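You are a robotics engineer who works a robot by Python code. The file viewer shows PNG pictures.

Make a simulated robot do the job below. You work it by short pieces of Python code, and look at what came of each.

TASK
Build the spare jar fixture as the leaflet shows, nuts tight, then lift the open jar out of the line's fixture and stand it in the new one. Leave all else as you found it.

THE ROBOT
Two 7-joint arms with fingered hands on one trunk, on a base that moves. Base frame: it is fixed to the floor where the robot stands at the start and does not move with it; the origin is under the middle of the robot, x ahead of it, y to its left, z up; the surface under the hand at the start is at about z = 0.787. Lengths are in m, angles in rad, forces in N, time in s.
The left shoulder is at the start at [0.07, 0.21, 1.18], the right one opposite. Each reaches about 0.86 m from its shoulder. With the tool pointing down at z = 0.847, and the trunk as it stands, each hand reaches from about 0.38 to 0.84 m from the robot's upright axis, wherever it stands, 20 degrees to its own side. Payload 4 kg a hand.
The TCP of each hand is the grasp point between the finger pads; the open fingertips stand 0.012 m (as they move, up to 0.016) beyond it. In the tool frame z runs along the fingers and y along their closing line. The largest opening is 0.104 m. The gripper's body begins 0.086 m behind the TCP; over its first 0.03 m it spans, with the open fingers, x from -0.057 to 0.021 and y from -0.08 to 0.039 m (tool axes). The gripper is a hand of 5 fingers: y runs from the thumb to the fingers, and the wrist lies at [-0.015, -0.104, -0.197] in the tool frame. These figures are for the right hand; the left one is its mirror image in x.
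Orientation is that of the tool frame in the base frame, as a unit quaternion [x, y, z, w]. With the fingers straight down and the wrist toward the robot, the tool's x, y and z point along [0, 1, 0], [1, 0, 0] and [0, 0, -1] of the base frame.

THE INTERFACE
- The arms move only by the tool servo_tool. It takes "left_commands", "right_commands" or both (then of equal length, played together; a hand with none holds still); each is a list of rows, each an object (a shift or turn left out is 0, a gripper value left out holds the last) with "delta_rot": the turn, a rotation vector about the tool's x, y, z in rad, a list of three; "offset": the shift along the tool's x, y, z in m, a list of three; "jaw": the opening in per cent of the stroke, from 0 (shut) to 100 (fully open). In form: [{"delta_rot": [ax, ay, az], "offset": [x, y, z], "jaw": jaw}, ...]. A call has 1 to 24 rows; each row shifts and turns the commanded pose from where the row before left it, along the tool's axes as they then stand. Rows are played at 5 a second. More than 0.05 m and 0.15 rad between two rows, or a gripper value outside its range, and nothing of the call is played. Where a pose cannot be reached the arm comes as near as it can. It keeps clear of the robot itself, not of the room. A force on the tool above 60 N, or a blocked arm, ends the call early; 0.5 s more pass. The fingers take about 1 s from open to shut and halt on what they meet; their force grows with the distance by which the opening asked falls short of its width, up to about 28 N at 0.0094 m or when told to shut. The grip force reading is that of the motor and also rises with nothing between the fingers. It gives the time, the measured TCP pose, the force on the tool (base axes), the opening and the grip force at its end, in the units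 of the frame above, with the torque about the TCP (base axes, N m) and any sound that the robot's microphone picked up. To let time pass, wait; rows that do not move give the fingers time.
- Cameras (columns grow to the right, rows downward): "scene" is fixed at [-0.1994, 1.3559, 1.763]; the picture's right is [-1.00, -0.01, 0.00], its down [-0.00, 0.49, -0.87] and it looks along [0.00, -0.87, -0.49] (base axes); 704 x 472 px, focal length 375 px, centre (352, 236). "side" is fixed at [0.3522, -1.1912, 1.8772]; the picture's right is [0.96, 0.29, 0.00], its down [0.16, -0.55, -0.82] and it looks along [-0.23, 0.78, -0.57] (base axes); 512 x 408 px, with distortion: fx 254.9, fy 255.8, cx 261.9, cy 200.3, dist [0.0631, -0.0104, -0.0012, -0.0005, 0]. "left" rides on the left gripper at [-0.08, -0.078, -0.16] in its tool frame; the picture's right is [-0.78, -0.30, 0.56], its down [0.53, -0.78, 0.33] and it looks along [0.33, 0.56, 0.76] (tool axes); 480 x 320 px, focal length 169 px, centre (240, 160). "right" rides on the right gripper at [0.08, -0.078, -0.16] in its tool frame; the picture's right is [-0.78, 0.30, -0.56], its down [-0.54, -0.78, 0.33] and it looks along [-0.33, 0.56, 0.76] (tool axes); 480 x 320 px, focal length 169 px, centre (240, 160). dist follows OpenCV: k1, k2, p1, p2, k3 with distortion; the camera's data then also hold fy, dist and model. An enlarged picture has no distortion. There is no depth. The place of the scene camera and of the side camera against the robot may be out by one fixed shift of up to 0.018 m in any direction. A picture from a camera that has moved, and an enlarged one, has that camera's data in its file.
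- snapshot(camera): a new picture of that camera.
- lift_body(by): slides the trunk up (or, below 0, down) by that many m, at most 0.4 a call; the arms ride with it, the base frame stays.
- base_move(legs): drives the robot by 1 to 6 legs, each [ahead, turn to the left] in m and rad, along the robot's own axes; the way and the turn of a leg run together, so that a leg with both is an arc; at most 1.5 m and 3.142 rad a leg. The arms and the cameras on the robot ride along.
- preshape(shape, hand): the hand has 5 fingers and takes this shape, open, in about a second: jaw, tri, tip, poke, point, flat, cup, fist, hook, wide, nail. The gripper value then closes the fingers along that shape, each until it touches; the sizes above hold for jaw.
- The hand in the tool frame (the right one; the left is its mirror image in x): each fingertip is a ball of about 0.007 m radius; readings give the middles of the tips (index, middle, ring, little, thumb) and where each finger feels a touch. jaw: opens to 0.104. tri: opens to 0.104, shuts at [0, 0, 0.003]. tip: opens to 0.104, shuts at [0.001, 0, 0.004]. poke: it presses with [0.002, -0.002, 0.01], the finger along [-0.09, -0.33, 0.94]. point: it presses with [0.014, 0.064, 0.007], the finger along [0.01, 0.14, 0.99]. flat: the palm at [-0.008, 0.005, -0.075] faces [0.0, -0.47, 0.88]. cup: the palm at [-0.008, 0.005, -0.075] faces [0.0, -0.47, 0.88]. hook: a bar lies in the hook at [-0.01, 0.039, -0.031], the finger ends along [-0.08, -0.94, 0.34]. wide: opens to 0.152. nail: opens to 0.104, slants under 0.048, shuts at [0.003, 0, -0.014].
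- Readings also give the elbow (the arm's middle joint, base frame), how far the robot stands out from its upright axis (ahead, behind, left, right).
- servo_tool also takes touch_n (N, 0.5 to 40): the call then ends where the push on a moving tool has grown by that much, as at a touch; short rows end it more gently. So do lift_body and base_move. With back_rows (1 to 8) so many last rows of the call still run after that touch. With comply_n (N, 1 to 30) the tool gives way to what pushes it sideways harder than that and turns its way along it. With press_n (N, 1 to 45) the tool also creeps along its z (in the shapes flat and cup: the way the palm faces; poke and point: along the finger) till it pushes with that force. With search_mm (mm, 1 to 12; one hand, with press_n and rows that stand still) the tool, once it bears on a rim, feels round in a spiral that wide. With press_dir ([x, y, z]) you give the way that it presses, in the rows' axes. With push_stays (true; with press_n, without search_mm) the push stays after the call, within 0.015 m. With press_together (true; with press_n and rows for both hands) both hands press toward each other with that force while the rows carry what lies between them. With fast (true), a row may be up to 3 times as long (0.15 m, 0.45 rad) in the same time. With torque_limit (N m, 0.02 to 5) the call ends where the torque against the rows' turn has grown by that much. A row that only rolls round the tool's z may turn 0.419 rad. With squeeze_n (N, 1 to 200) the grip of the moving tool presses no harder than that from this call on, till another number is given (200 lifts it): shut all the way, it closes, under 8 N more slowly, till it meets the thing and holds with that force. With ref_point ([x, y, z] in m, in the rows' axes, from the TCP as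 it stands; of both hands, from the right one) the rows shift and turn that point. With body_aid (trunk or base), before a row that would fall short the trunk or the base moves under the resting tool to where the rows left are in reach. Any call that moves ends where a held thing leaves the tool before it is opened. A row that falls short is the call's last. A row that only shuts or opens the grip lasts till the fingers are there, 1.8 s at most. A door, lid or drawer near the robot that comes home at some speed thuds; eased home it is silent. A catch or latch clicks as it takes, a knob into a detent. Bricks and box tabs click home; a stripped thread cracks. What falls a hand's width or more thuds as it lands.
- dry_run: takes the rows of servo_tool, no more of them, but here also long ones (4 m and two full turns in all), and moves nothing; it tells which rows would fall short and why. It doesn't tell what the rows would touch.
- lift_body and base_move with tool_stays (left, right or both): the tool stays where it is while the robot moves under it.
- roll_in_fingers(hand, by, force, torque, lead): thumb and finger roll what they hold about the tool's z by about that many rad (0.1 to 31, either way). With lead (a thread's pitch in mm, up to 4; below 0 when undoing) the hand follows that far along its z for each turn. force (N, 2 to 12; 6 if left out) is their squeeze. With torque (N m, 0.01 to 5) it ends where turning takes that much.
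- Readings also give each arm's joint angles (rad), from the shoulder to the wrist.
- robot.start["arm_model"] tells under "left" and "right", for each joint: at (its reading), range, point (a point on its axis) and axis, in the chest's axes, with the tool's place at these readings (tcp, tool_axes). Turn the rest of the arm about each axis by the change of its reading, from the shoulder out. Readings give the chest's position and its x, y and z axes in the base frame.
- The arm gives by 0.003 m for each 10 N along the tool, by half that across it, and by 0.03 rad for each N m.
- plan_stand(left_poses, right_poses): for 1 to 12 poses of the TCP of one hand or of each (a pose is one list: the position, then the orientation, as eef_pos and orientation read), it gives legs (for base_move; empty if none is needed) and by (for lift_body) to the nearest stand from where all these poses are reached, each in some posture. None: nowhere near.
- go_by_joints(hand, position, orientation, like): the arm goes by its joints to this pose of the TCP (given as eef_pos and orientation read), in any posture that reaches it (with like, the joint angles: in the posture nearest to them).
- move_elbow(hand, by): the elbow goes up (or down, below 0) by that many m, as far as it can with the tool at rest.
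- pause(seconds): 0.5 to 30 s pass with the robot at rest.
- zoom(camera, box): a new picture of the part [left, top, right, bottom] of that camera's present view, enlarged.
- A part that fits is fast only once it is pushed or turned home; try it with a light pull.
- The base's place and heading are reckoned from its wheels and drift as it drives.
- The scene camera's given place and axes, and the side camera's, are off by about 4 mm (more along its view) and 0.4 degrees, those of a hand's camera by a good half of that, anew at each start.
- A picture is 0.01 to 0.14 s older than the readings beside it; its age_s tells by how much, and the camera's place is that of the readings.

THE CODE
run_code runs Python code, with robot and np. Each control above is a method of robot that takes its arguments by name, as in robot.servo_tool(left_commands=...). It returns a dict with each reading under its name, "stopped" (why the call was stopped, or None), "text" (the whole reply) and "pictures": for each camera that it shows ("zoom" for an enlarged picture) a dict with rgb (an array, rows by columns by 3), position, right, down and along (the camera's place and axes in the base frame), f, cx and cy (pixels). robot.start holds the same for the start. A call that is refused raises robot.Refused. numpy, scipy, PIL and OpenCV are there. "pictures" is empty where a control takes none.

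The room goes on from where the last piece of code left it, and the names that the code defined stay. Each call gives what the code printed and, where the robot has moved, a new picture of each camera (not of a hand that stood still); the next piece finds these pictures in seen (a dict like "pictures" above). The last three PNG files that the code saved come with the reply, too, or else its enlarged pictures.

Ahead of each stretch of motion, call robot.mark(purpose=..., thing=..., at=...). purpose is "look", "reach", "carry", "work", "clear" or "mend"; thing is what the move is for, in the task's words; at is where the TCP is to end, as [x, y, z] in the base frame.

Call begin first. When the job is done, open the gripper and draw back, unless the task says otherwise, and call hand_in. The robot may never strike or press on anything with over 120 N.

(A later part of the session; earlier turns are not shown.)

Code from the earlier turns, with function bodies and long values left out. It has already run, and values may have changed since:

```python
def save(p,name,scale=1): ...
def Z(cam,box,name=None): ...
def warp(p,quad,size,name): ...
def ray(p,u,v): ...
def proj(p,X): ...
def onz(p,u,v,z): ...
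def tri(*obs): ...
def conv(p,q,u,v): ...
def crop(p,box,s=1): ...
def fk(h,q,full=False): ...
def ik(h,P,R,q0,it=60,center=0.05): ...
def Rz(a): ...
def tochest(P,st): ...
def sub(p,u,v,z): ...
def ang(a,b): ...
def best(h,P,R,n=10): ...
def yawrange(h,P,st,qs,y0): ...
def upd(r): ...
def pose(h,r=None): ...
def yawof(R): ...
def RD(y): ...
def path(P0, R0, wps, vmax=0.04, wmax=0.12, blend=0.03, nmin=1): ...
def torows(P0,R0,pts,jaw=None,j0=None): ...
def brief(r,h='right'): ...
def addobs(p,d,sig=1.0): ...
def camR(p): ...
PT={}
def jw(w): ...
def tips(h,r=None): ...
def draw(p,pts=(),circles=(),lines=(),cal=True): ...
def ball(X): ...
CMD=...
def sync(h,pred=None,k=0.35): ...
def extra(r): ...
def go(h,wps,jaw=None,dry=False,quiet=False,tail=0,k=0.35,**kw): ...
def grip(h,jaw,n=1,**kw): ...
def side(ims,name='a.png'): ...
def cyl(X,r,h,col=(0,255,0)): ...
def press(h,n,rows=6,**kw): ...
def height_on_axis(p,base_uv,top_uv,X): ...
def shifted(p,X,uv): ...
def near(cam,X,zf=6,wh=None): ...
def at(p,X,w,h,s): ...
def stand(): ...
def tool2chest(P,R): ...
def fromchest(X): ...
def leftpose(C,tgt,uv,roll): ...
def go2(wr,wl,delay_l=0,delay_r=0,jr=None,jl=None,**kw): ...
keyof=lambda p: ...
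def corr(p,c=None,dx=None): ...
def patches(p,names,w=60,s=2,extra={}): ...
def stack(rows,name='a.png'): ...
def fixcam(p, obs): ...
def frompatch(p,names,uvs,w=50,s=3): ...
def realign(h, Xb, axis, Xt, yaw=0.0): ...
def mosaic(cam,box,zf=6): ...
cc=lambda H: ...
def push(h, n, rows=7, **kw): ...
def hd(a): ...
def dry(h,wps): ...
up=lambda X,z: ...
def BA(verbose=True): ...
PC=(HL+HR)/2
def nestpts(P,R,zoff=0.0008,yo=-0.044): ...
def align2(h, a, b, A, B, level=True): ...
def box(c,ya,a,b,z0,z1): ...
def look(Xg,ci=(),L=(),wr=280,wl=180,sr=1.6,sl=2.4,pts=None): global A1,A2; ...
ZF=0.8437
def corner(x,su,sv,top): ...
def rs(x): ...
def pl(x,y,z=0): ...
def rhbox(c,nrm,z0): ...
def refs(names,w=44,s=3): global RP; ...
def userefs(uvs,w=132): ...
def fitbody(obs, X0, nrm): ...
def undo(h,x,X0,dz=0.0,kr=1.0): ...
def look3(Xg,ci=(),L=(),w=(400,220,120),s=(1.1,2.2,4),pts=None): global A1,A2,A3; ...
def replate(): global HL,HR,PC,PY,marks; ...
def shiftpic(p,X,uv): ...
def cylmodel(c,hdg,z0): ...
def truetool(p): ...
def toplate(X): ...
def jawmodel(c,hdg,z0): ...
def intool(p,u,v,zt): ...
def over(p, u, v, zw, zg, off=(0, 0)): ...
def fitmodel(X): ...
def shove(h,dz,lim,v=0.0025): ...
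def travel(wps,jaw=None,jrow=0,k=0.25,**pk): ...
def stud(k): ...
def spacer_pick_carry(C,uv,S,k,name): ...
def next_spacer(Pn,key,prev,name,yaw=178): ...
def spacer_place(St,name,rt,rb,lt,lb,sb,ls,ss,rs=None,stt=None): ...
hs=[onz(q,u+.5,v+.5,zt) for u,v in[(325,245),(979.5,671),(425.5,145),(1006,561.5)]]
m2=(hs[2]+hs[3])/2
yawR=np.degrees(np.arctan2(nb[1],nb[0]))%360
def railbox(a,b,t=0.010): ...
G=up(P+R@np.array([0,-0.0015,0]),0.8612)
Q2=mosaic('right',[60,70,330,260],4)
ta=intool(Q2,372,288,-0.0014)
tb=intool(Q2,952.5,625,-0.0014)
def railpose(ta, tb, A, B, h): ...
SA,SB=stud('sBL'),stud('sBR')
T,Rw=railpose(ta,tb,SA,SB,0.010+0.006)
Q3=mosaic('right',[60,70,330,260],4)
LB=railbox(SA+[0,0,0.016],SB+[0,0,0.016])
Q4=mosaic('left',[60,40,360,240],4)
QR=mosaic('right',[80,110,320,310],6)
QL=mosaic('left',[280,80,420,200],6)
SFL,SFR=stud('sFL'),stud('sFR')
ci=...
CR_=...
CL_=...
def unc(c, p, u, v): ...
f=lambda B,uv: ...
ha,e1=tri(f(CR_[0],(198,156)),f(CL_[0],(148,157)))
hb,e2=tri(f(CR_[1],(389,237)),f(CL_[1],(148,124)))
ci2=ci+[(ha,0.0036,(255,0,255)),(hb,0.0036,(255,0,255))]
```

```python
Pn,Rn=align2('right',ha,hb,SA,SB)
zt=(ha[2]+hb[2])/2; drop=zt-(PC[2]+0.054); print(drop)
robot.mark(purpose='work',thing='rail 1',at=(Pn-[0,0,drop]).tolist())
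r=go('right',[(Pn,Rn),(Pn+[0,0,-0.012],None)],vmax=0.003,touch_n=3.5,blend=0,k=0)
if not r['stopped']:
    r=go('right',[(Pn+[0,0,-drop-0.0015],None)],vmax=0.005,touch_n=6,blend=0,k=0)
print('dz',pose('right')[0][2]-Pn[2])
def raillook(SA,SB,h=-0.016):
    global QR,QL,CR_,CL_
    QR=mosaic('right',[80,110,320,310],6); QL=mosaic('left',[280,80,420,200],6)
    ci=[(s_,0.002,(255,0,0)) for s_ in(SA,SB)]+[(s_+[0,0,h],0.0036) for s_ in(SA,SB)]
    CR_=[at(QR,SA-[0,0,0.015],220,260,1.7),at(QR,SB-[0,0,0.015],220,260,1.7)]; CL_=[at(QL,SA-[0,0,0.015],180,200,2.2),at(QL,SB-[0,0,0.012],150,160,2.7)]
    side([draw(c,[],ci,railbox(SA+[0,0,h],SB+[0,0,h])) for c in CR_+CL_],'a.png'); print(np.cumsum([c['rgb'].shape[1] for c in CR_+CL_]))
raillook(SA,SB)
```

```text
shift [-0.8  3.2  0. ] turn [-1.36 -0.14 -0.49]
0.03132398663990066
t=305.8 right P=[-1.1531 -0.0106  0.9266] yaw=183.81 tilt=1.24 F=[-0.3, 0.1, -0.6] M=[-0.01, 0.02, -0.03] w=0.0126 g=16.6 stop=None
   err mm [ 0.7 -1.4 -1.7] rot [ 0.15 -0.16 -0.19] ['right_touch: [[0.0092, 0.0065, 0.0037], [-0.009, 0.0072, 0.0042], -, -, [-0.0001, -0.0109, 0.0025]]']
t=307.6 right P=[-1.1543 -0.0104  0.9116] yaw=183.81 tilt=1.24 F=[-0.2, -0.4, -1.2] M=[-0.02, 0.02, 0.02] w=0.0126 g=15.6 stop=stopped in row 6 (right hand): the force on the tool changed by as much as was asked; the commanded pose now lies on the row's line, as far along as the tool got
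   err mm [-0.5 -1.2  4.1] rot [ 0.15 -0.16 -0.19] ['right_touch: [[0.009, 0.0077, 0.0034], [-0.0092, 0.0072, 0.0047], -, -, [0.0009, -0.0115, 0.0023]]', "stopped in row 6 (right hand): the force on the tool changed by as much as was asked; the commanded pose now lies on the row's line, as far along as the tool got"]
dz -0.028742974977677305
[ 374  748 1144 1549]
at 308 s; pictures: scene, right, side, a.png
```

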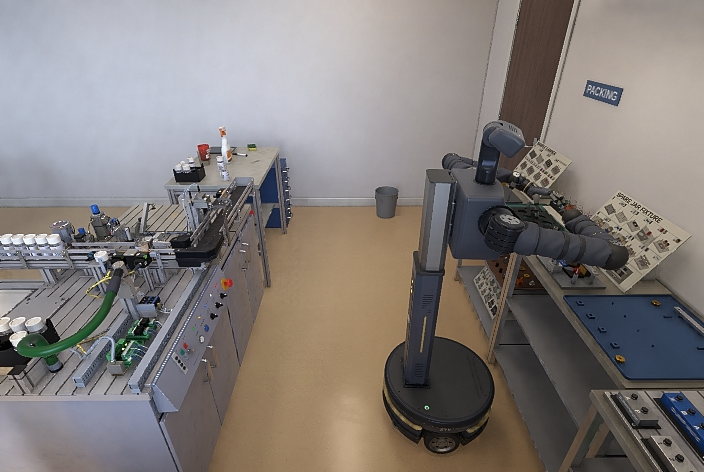

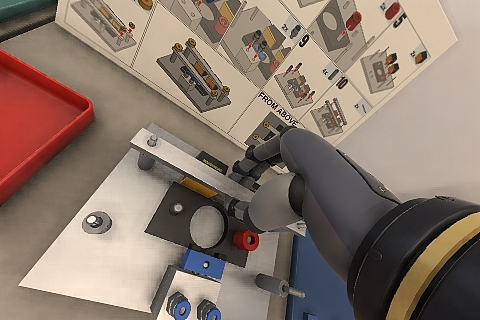

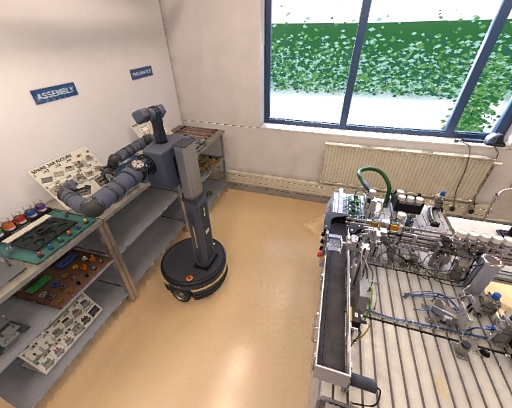

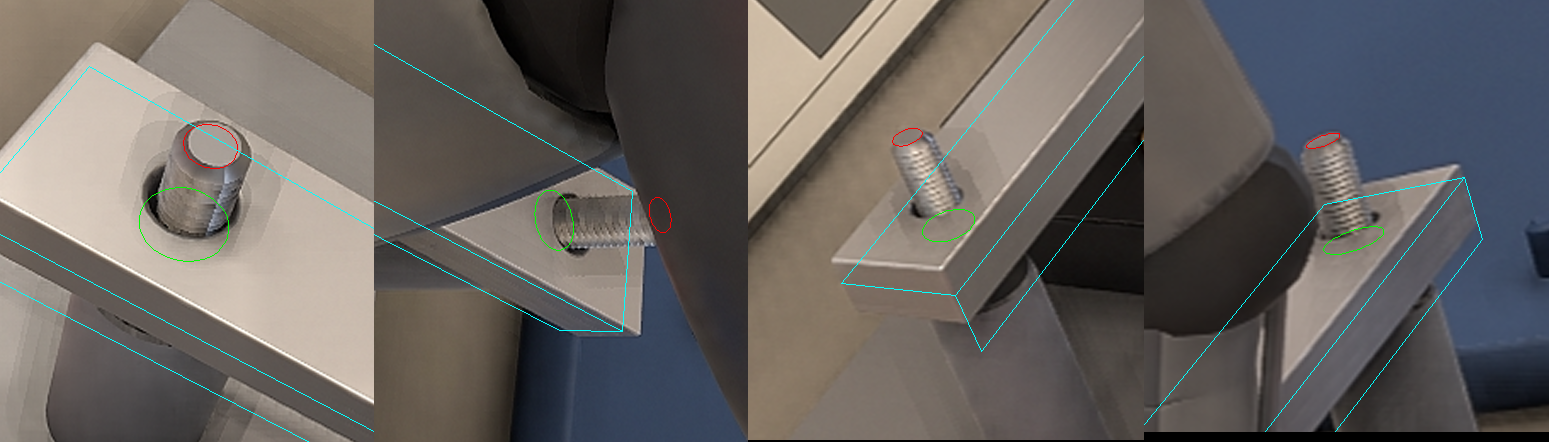

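```python
CMD['right']=(up(Pn,0.9116),Rn)
r=shove('right',0.0045,8)
raillook(SA,SB)
```

```text
t=308.8 right P=[-1.1541 -0.0096  0.9074] yaw=183.81 tilt=1.24 F=[-0.7, -0.4, -0.6] M=[0.01, 0.03, 0.0] w=0.0126 g=16.3 stop=None
   err mm [-0.3 -0.4  0.3] rot [ 0.15 -0.16 -0.19] ['right_touch: [[0.0085, 0.0068, 0.0042], [-0.0092, 0.0069, 0.0044], -, -, [0.0004, -0.0107, 0.0032]]']
[ 374  748 1144 1549]
at 309 s; pictures: scene, right, side, a.png
```

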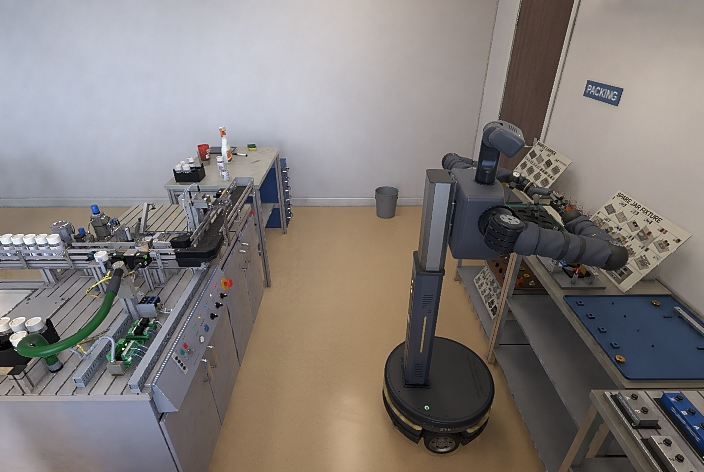

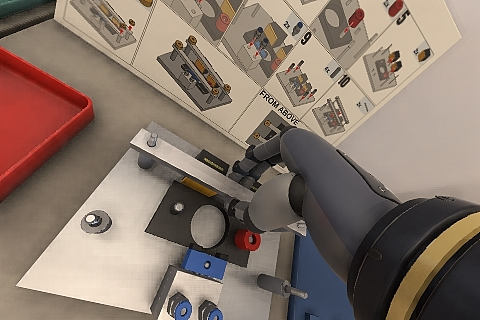

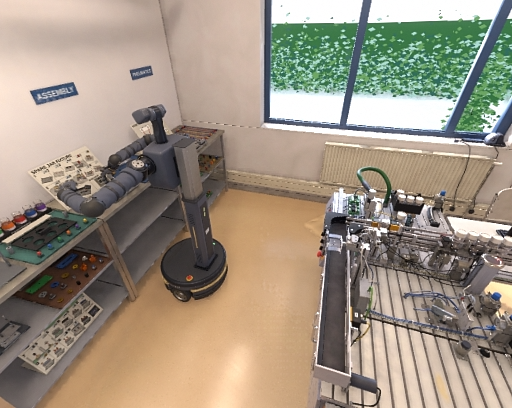

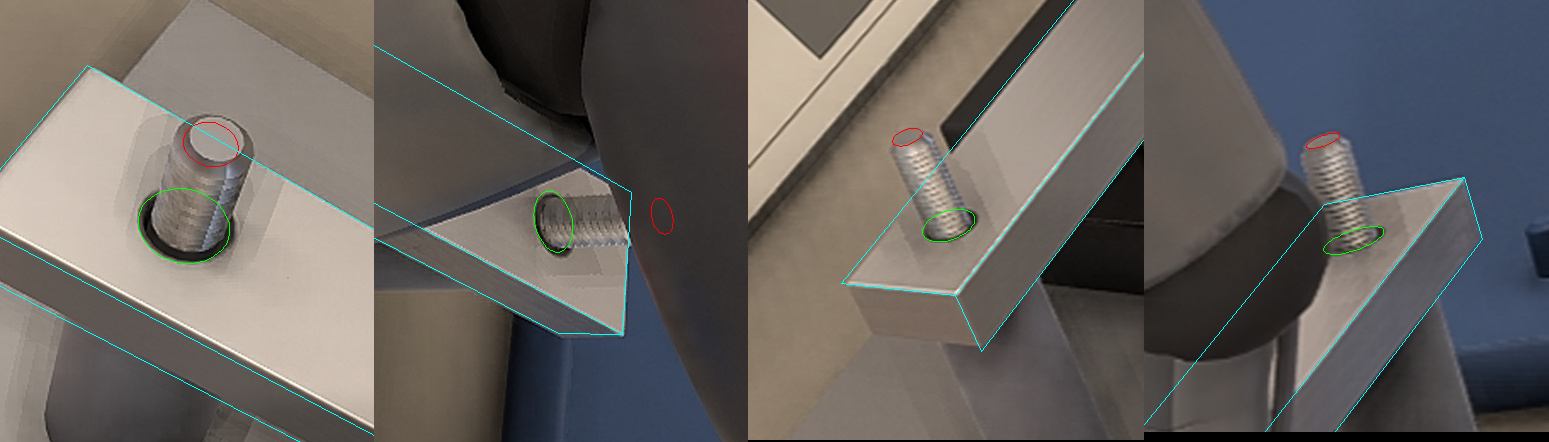

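```python
robot.mark(purpose='clear',thing='rail 1',at=up(Pn,0.955).tolist())
r=go('right',[(up(Pn,0.9078),None)],jaw=jw(0.029),tail=1,quiet=True,k=0)
m2c=m2+np.array([0.0012,0,0])
robot.mark(purpose='reach',thing='rail 2',at=up(m2c,0.862).tolist())
r=travel([(up(Pn,0.965),None),(np.array([-1.21,0.2,0.97]),None),(up(m2c,0.95)+[0.02,-0.01,0],RD(yawR)),(up(m2c,0.888),None)],k=0.3,blend=0.02)
Q1=mosaic('right',[60,70,330,310],4)
draw(Q1,[PT['nut3'],PT['nut4'],PT['nutB']],[(h_,0.0036) for h_ in hs[2:]],railbox(hs[2],hs[3])).save('a.png')
```

```text
t=314.2 right P=[-1.4132  0.325   0.8902] yaw=185.68 tilt=0.23 F=[0.8, -0.7, 0.7] M=[0.01, 0.0, 0.0] w=0.0306 g=0.1 stop=None
   err [ 2.1 -1.6  2.2] []
at 314 s; pictures: scene, right, side, a.png
```

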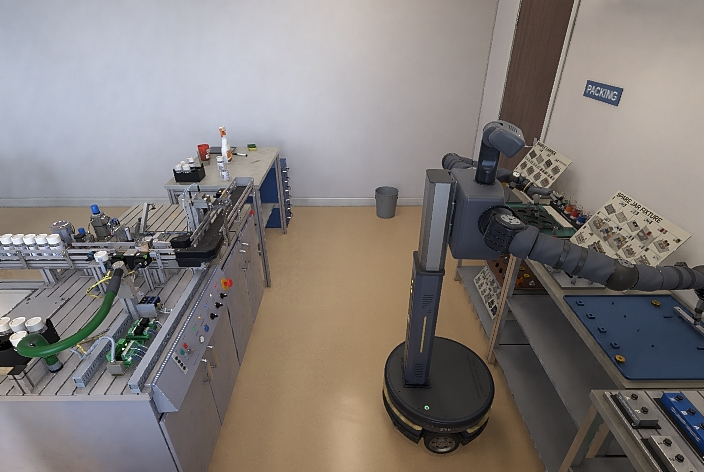

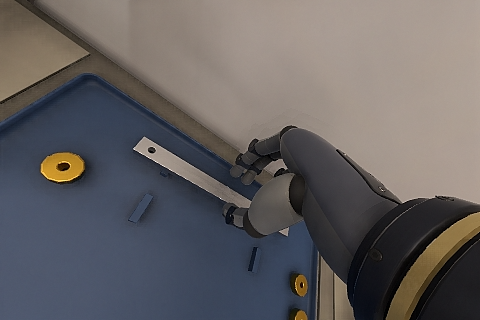

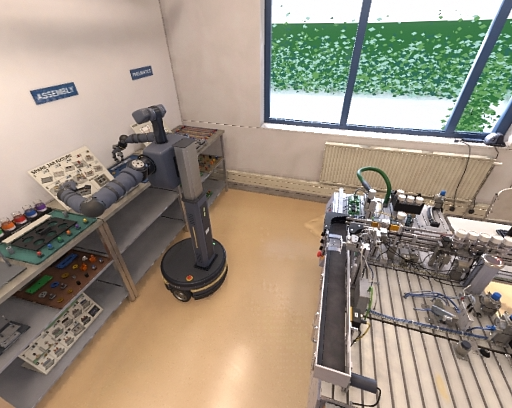

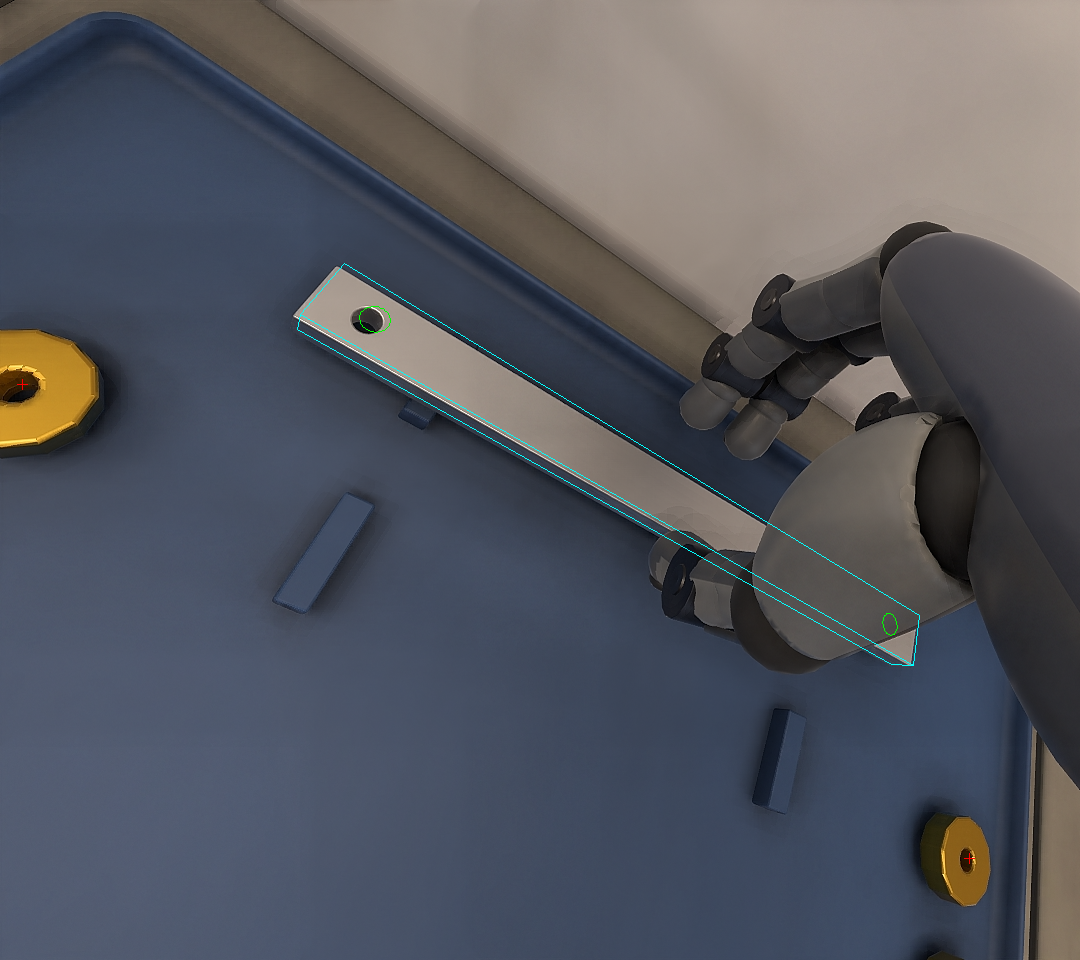

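```python
P,R=CMD['right']; G=up(P+R@np.array([0.0,0.0003,0]),0.8615)
r=go('right',[(up(G,0.878),None),(G,None)],vmax=0.009,k=0.0,blend=0.004)
r=grip('right',0,squeeze_n=16)
Q2=mosaic('right',[60,70,330,260],4); save(Q2,'a.png')
```

```text
t=315.6 right P=[-1.4146  0.3276  0.8615] yaw=185.68 tilt=0.23 F=[-0.3, 0.0, -0.9] M=[0.02, -0.03, 0.07] w=0.0306 g=0.0 stop=None
   err mm [0.4 1.5 0. ] rot [0.11 0.12 0.05] []
t=317.1 right P=[-1.4147  0.3277  0.8615] yaw=185.59 tilt=0.23 F=[-0.1, -0.3, 0.1] M=[-0.03, 0.02, 0.01] w=0.0136 g=16.5 stop=None
    [0.0075, 0.0116, 0.0034] [0.0001, -0.0154, 0.0022] ['left_mean force: [0.07, -0.23, -0.19]', 'right_mean force: [0.02, -0.12, 0.4]', 'right_touch: [[0.0082, 0.0074, 0.004], [-0.0081, 0.0075, 0.0044], -, -, [0.0003, -0.0107, 0.0025]]']
at 317 s; pictures: scene, right, side, a.png
```

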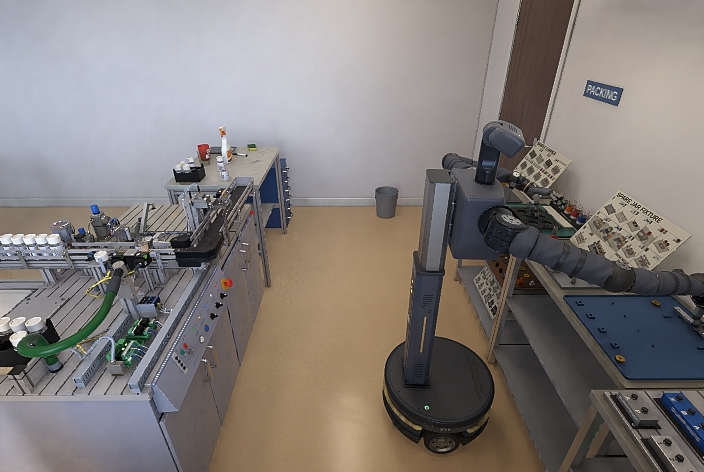

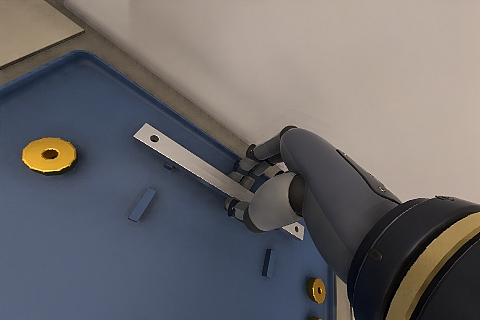

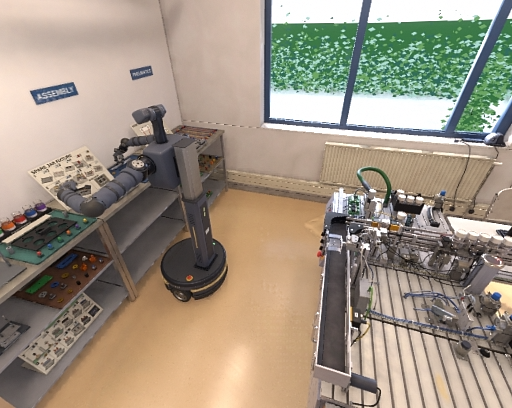

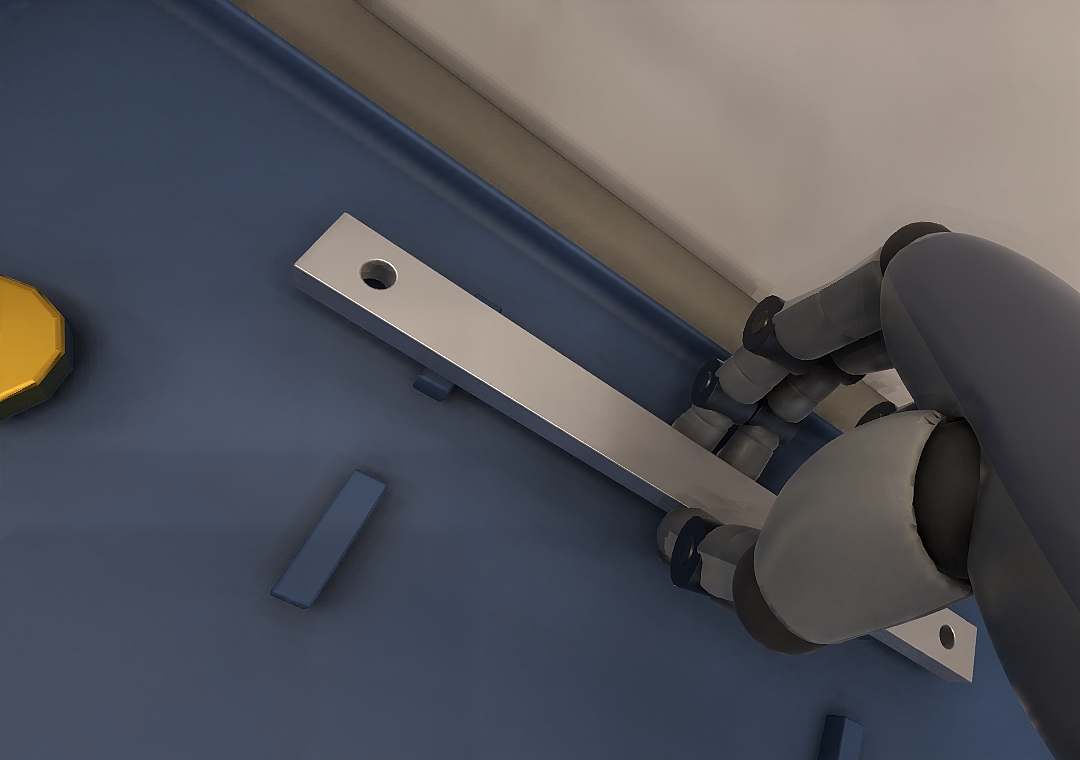

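```python
ta=intool(Q2,379,274,-0.0014); tb=intool(Q2,947.5,636.5,-0.0014); print(np.round(ta*1000,1),np.round(tb*1000,1),np.linalg.norm(ta-tb))
SA,SB=SFL,SFR; SBL,SBR=stud('sBL'),stud('sBR')
T,Rw=railpose(ta,tb,SA,SB,0.010+0.007); T=T+np.array([0,0.0015,0]); print(T,np.degrees(np.arctan2(Rw[1,1],Rw[0,1]))%360)
robot.mark(purpose='carry',thing='rail 2',at=up(T,0.9085).tolist())
r=go('right',[(up(G,0.93),None),(np.array([-1.18,0.22,0.975]),None),(up(T,0.975),Rw),(T,None)],blend=0.02,k=0.0)
QR=mosaic('right',[60,40,320,260],6); QL=mosaic('left',[280,80,420,220],6)
ci=[(s_,0.002,(255,0,0)) for s_ in(SA,SB,SBL,SBR)]+[(s_+[0,0,0.017],0.0036) for s_ in(SA,SB)]+[(up(s_,PC[2]+0.044),0.008,(255,255,0)) for s_ in(SA,SB)]+[(up(s_,PC[2]),0.008,(255,255,0)) for s_ in(SA,SB)]
CR_=[at(QR,SA-[0,0,0.01],220,260,2),at(QR,SB-[0,0,0.01],220,260,2),at(QR,SBL-[0,0,0.005],160,260,2),at(QR,pl(14,-70,55),200,260,2)]
CL_=[at(QL,SA-[0,0,0.0],160,200,2.6),at(QL,SB-[0,0,-0.002],130,160,3.25),at(QL,SBL-[0,0,0.01],130,200,2.6),at(QL,SBR-[0,0,0.01],100,160,3.25)]
side([draw(c,[],ci) for c in CR_],'a.png'); side([draw(c,[],ci) for c in CL_],'b.png')
print(np.cumsum([c['rgb'].shape[1] for c in CR_]),np.cumsum([c['rgb'].shape[1] for c in CL_]))
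```

```text
[97.5  0.5 -1.4] [-99.8  -3.3  -1.4] 0.19730751168632507
[-1.0839 -0.0026  0.9412] 186.87294704962207
t=321.0 right P=[-1.0842 -0.0041  0.9408] yaw=186.89 tilt=0.32 F=[0.2, -0.3, -1.5] M=[0.02, 0.01, -0.01] w=0.0132 g=15.7 stop=None
   err mm [-0.3 -1.5 -0.4] rot [0.32 0.02 0.02] ['right_touch: [[0.0089, 0.0072, 0.0028], [-0.0081, 0.0069, 0.0042], -, -, [-0.0001, -0.0112, 0.004]]']
[ 440  880 1200 1600] [ 416  838 1176 1501]
at 321 s; pictures: scene, right, side, a.png, b.png
```

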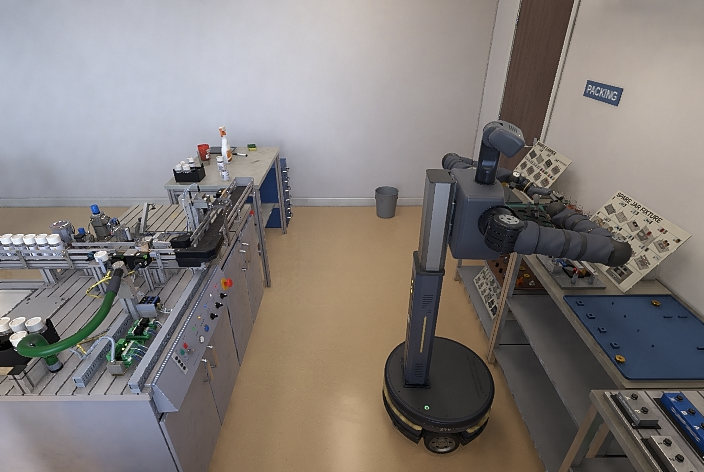

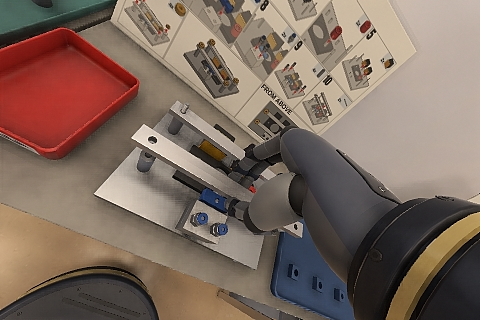

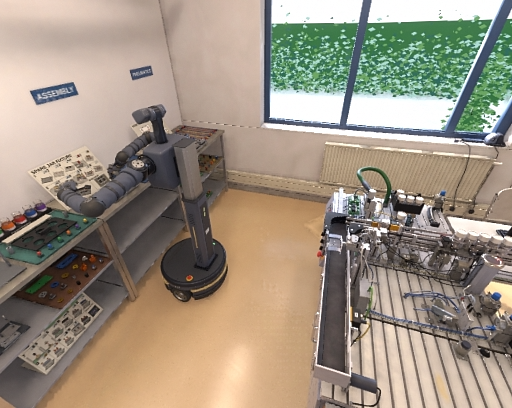

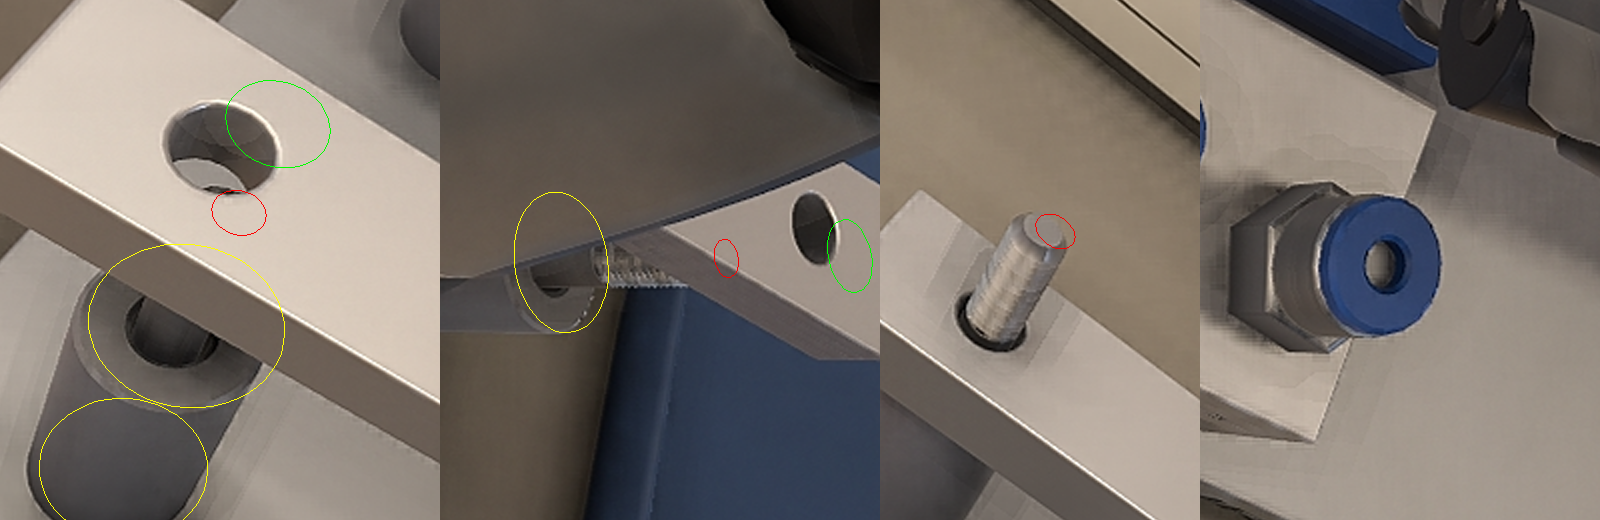

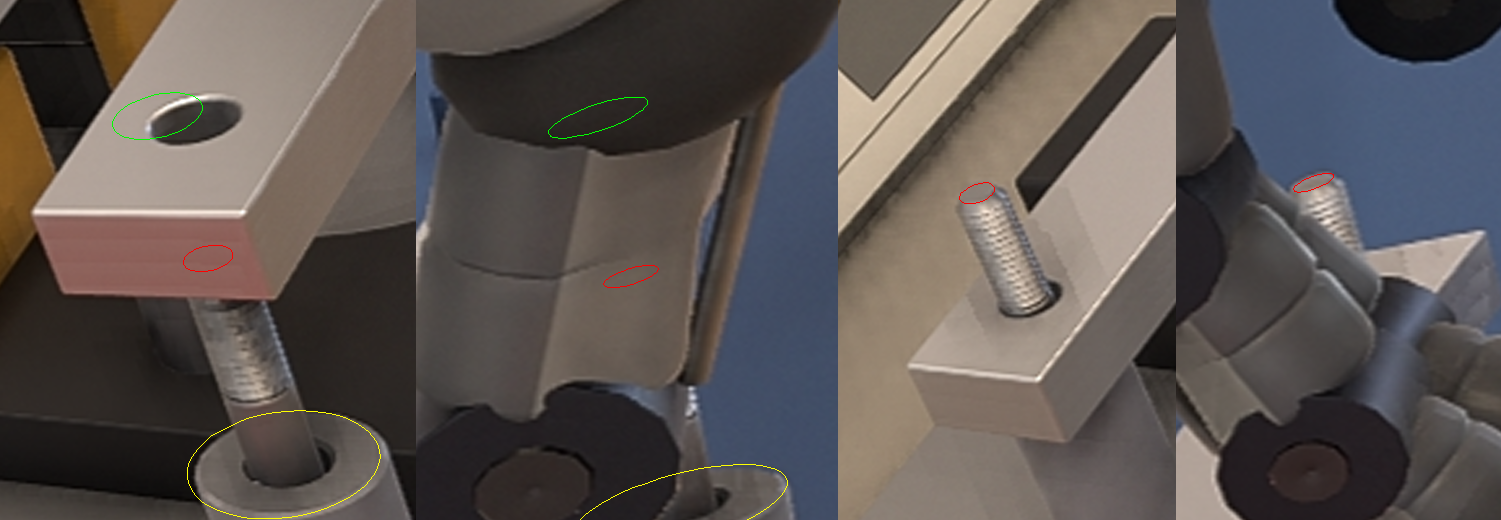

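```python
fixcam(QR,[(SBL,*unc(CR_[2],QR,164,231)),(up(SA,PC[2]),*unc(CR_[0],QR,112,470)),(up(SA,PC[2]+0.044),*unc(CR_[0],QR,171,328)),(up(SB,PC[2]+0.044),*unc(CR_[1],QR,114,264))])
L0=shiftpic(CL_[0],up(SA,PC[2]+0.044),(286.5,465))
ha,e1=tri(f(CR_[0],(222,148)),f(L0,(195,118)))
o,d=ray(*f(CR_[1],(376,228.5))); w=o-ha; bq=w@d; t=-bq+np.sqrt(bq*bq-(w@w-0.1955**2)); hb=o+t*d
print(toplate(ha)-toplate(SA),np.round(e1,4),toplate(hb)-toplate(SB))
ci2=ci+[(ha,0.0036,(255,0,255)),(hb,0.0036,(255,0,255))]
side([draw(c,[],ci2,railbox(ha,hb)) for c in CR_[:3]],'a.png'); draw(crop(QL,[200,150,700,650],1.8),[],ci2,railbox(ha,hb)).save('b.png')
```

```text
fix right [-0.8  0.6  0.1  0.7  0.6 -0.6] rms 0.47
[-0.9 -3.4 17.6] [0.0001 0.0001] [-1.8  2.6 14.7]
at 321 s; pictures: a.png, b.png
```

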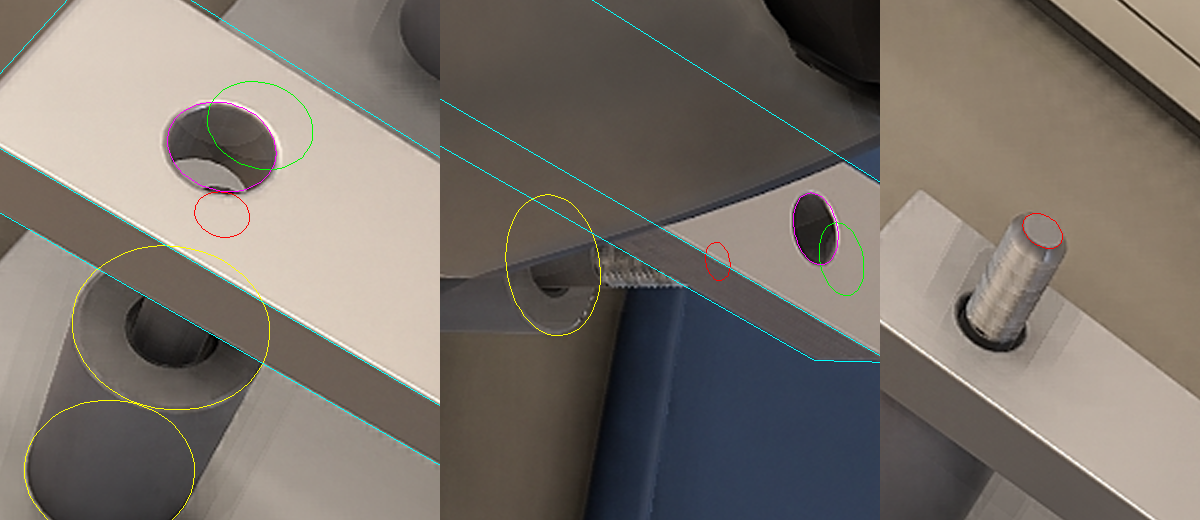

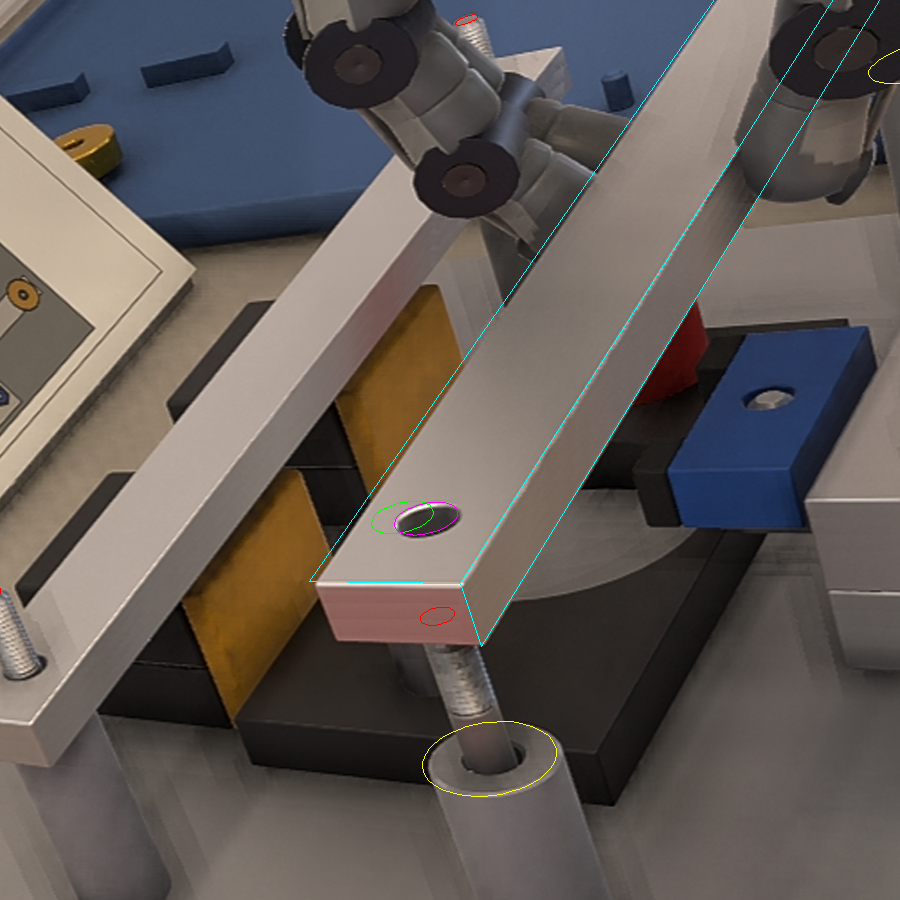

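```python
Pn,Rn=align2('right',ha,hb,SA,SB)
zt=(ha[2]+hb[2])/2; drop=zt-(PC[2]+0.054); print(drop)
robot.mark(purpose='work',thing='rail 2',at=(Pn-[0,0,drop]).tolist())
r=go('right',[(Pn,Rn),(Pn+[0,0,-0.012],None)],vmax=0.003,wmax=0.015,touch_n=3.5,blend=0,k=0)
if not r['stopped']:
    r=go('right',[(Pn+[0,0,-drop-0.002],None)],vmax=0.005,touch_n=9,blend=0,k=0)
print('dz',pose('right')[0][2]-Pn[2])
raillook(SA,SB)
```

```text
shift [-0.5  1.3  0. ] turn [ 0.91  0.09 -1.78]
0.03212837301037186
t=322.9 right P=[-1.0854 -0.0019  0.9287] yaw=185.11 tilt=1.06 F=[0.2, 0.0, -1.1] M=[0.01, -0.01, 0.01] w=0.0132 g=16.1 stop=None
   err mm [-1.  -0.6 -0.5] rot [0.14 0.05 0.01] ['right_touch: [[0.0081, 0.0068, 0.0026], [-0.0075, 0.0061, 0.0042], -, -, [-0.0002, -0.0106, 0.0029]]']
t=324.5 right P=[-1.0848 -0.0032  0.9089] yaw=185.11 tilt=1.06 F=[-0.1, 0.6, -0.5] M=[0.03, -0.02, 0.03] w=0.0131 g=16.4 stop=None
   err mm [-0.4 -1.9  1.8] rot [0.14 0.05 0.01] ['right_touch: [[0.0089, 0.0072, 0.0034], [-0.0078, 0.0083, 0.0044], -, -, [-0.0001, -0.0111, 0.0033]]']
dz -0.032330500703946274
[ 374  748 1144 1549]
at 325 s; pictures: scene, right, side, a.png
```

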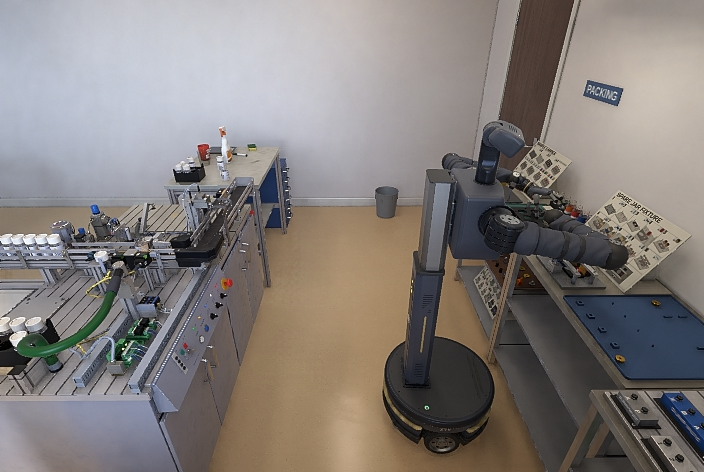

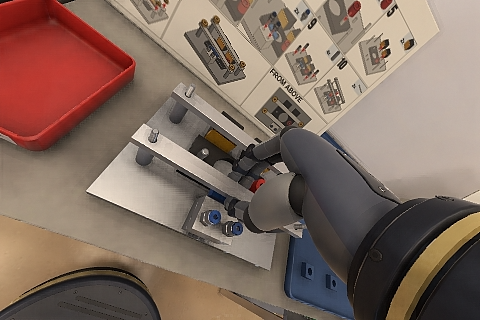

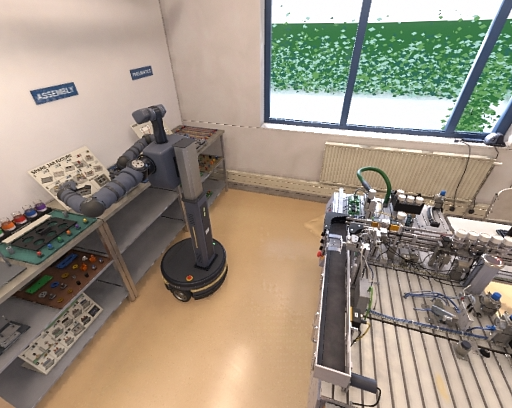

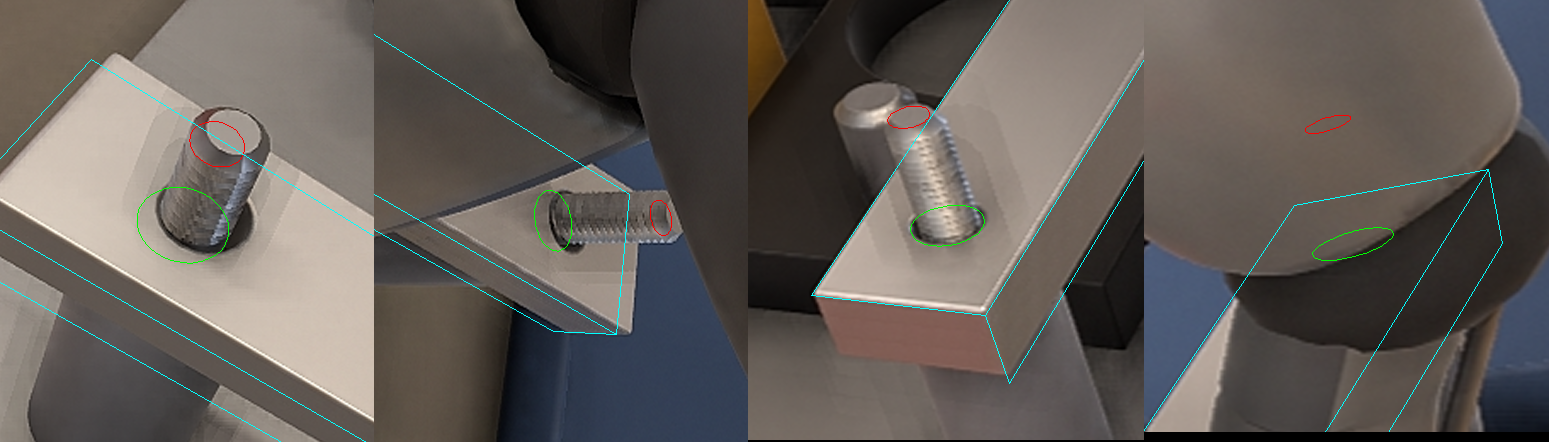

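```python
robot.mark(purpose='clear',thing='rail 2',at=up(Pn,0.96).tolist())
r=go('right',[(up(Pn,0.9078),None)],jaw=jw(0.0245),tail=1,quiet=True,k=0); print(r['right_ft_force'],extra(r))
N=PT['nutB'].copy()
robot.mark(purpose='reach',thing='nut 1',at=up(N,0.858).tolist())
W=np.array([-1.22,0.13,0.965])
r=travel([(up(Pn,0.965),None),(W,RD(180))],k=0.0,blend=0.02)
r=upd(robot.preshape(shape='tip',hand='right'))
r=travel([(up(N,0.935),RD(180)),(up(N,0.886),None)],jaw=jw(0.04),k=0.3,blend=0.016)
q1=near('right',N,6,(100,80)); C=at(q1,N-[0,0,0.004],360,320,2.0)
draw(C,[N],[(N,0.013),(N,0.003),(up(N,ZF),0.013)]).save('a.png')
```

```text
[-0.5, -0.2, 0.3] []
t=328.2 right P=[-1.2222  0.1313  0.9645] yaw=180.16 tilt=0.41 F=[0.5, -1.2, 0.8] M=[-0.01, -0.01, -0.02] w=0.0265 g=0.2 stop=None
   err [-2.2  1.3 -0.5] []
t=331.3 right P=[-1.3548  0.1898  0.8841] yaw=180.16 tilt=0.00 F=[0.3, -0.3, 0.1] M=[-0.03, -0.02, 0.03] w=0.0407 g=0.0 stop=None
   err [-1.4  0.4 -1.9] []
at 331 s; pictures: scene, right, side, a.png
```

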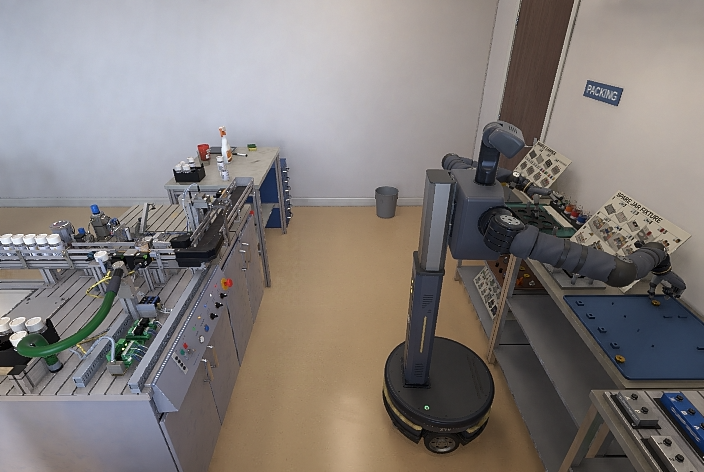

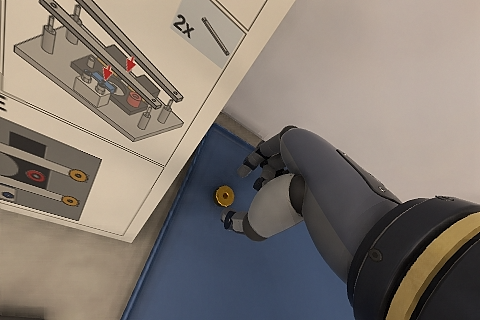

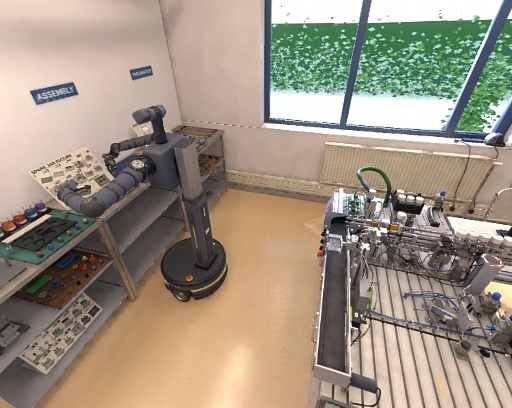

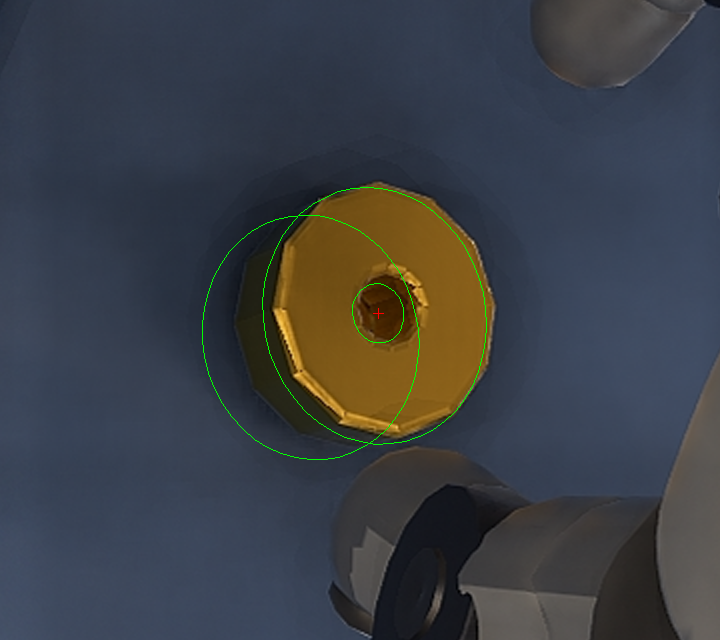

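```python
print(r['right_fingertips'][0],r['right_fingertips'][4])
V=[(379,183),(478,246),(495,308),(488,372),(402,437),(341,421),(296,376),(274,310),(286,244)]
zt_=pose('right')[0][2]-0.8575
c0=intool(C,387,308,zt_); vs=np.array([intool(C,u,v,zt_) for u,v in V])-c0
an=np.degrees(np.arctan2(vs[:,1],vs[:,0])); print(np.round(an%30,1),np.round(np.linalg.norm(vs,axis=1)*1000,1),np.round(c0*1000,1))
```

```text
[0.0004, 0.0274, 0.0042] [-0.001, -0.0277, 0.0036]
[ 2.3  2.9  2.4  2.1 28.9  0.9  0.7  1.5  2.1] [13.  13.3 13.1 13.4 12.9 12.6 12.6 12.8 12.9] [-0.8 -1.5 26.6]
at 331 s; pictures: none, as the robot has not moved
```

```python
P,R=CMD['right']; X=P+R@c0; Rg=RD(193.3); G=up(X-Rg@np.array([0.0,-0.0005,0]),0.8585)
d_=robot.dry_run(right_commands=torows(P,R,[(up(G,0.876),Rg),(G,Rg)])); print(d_['text'][:200])
if 'every row is in reach' in d_['text']:
    r=go('right',[(up(G,0.876),Rg),(G,None)],vmax=0.009,wmax=0.08,k=0.0,blend=0.003)
    r=grip('right',0,squeeze_n=8)
    q1=near('right',N,6,(100,80)); C=at(q1,N-[0,0,0.004],360,320,2.0); save(C,'a.png')
```

```text
every row is in reach
right fingertips at the last pose, as now bent (base frame): [[-1.379, 0.185, 0.855], [-1.351, 0.2, 0.906], [-1.352, 0.216, 0.914], [-1.353, 0.227, 0.92], [-1.326, 0.198, 0.856]]
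t=333.1 right P=[-1.3539  0.1911  0.859 ] yaw=193.23 tilt=0.26 F=[0.2, -0.2, 0.2] M=[0.04, 0.02, -0.01] w=0.0413 g=0.0 stop=None
   err mm [-1.1  0.9  0.5] rot [ 0.11 -0.23 -0.06] []
t=335.0 right P=[-1.3539  0.1913  0.8589] yaw=193.07 tilt=0.26 F=[0.9, 0.4, -0.2] M=[0.02, 0.02, -0.03] w=0.0226 g=8.2 stop=None
    [0.001, 0.0173, 0.0045] [0.0001, -0.0178, 0.0034] ['left_mean force: [0.09, 0.06, 0.18]', 'right_mean force: [0.22, 0.0, -0.03]', 'right_touch: [[0.0009, 0.0125, 0.0043], -, -, -, [0.0, -0.0134, 0.0031]]']
at 335 s; pictures: scene, right, side, a.png
```

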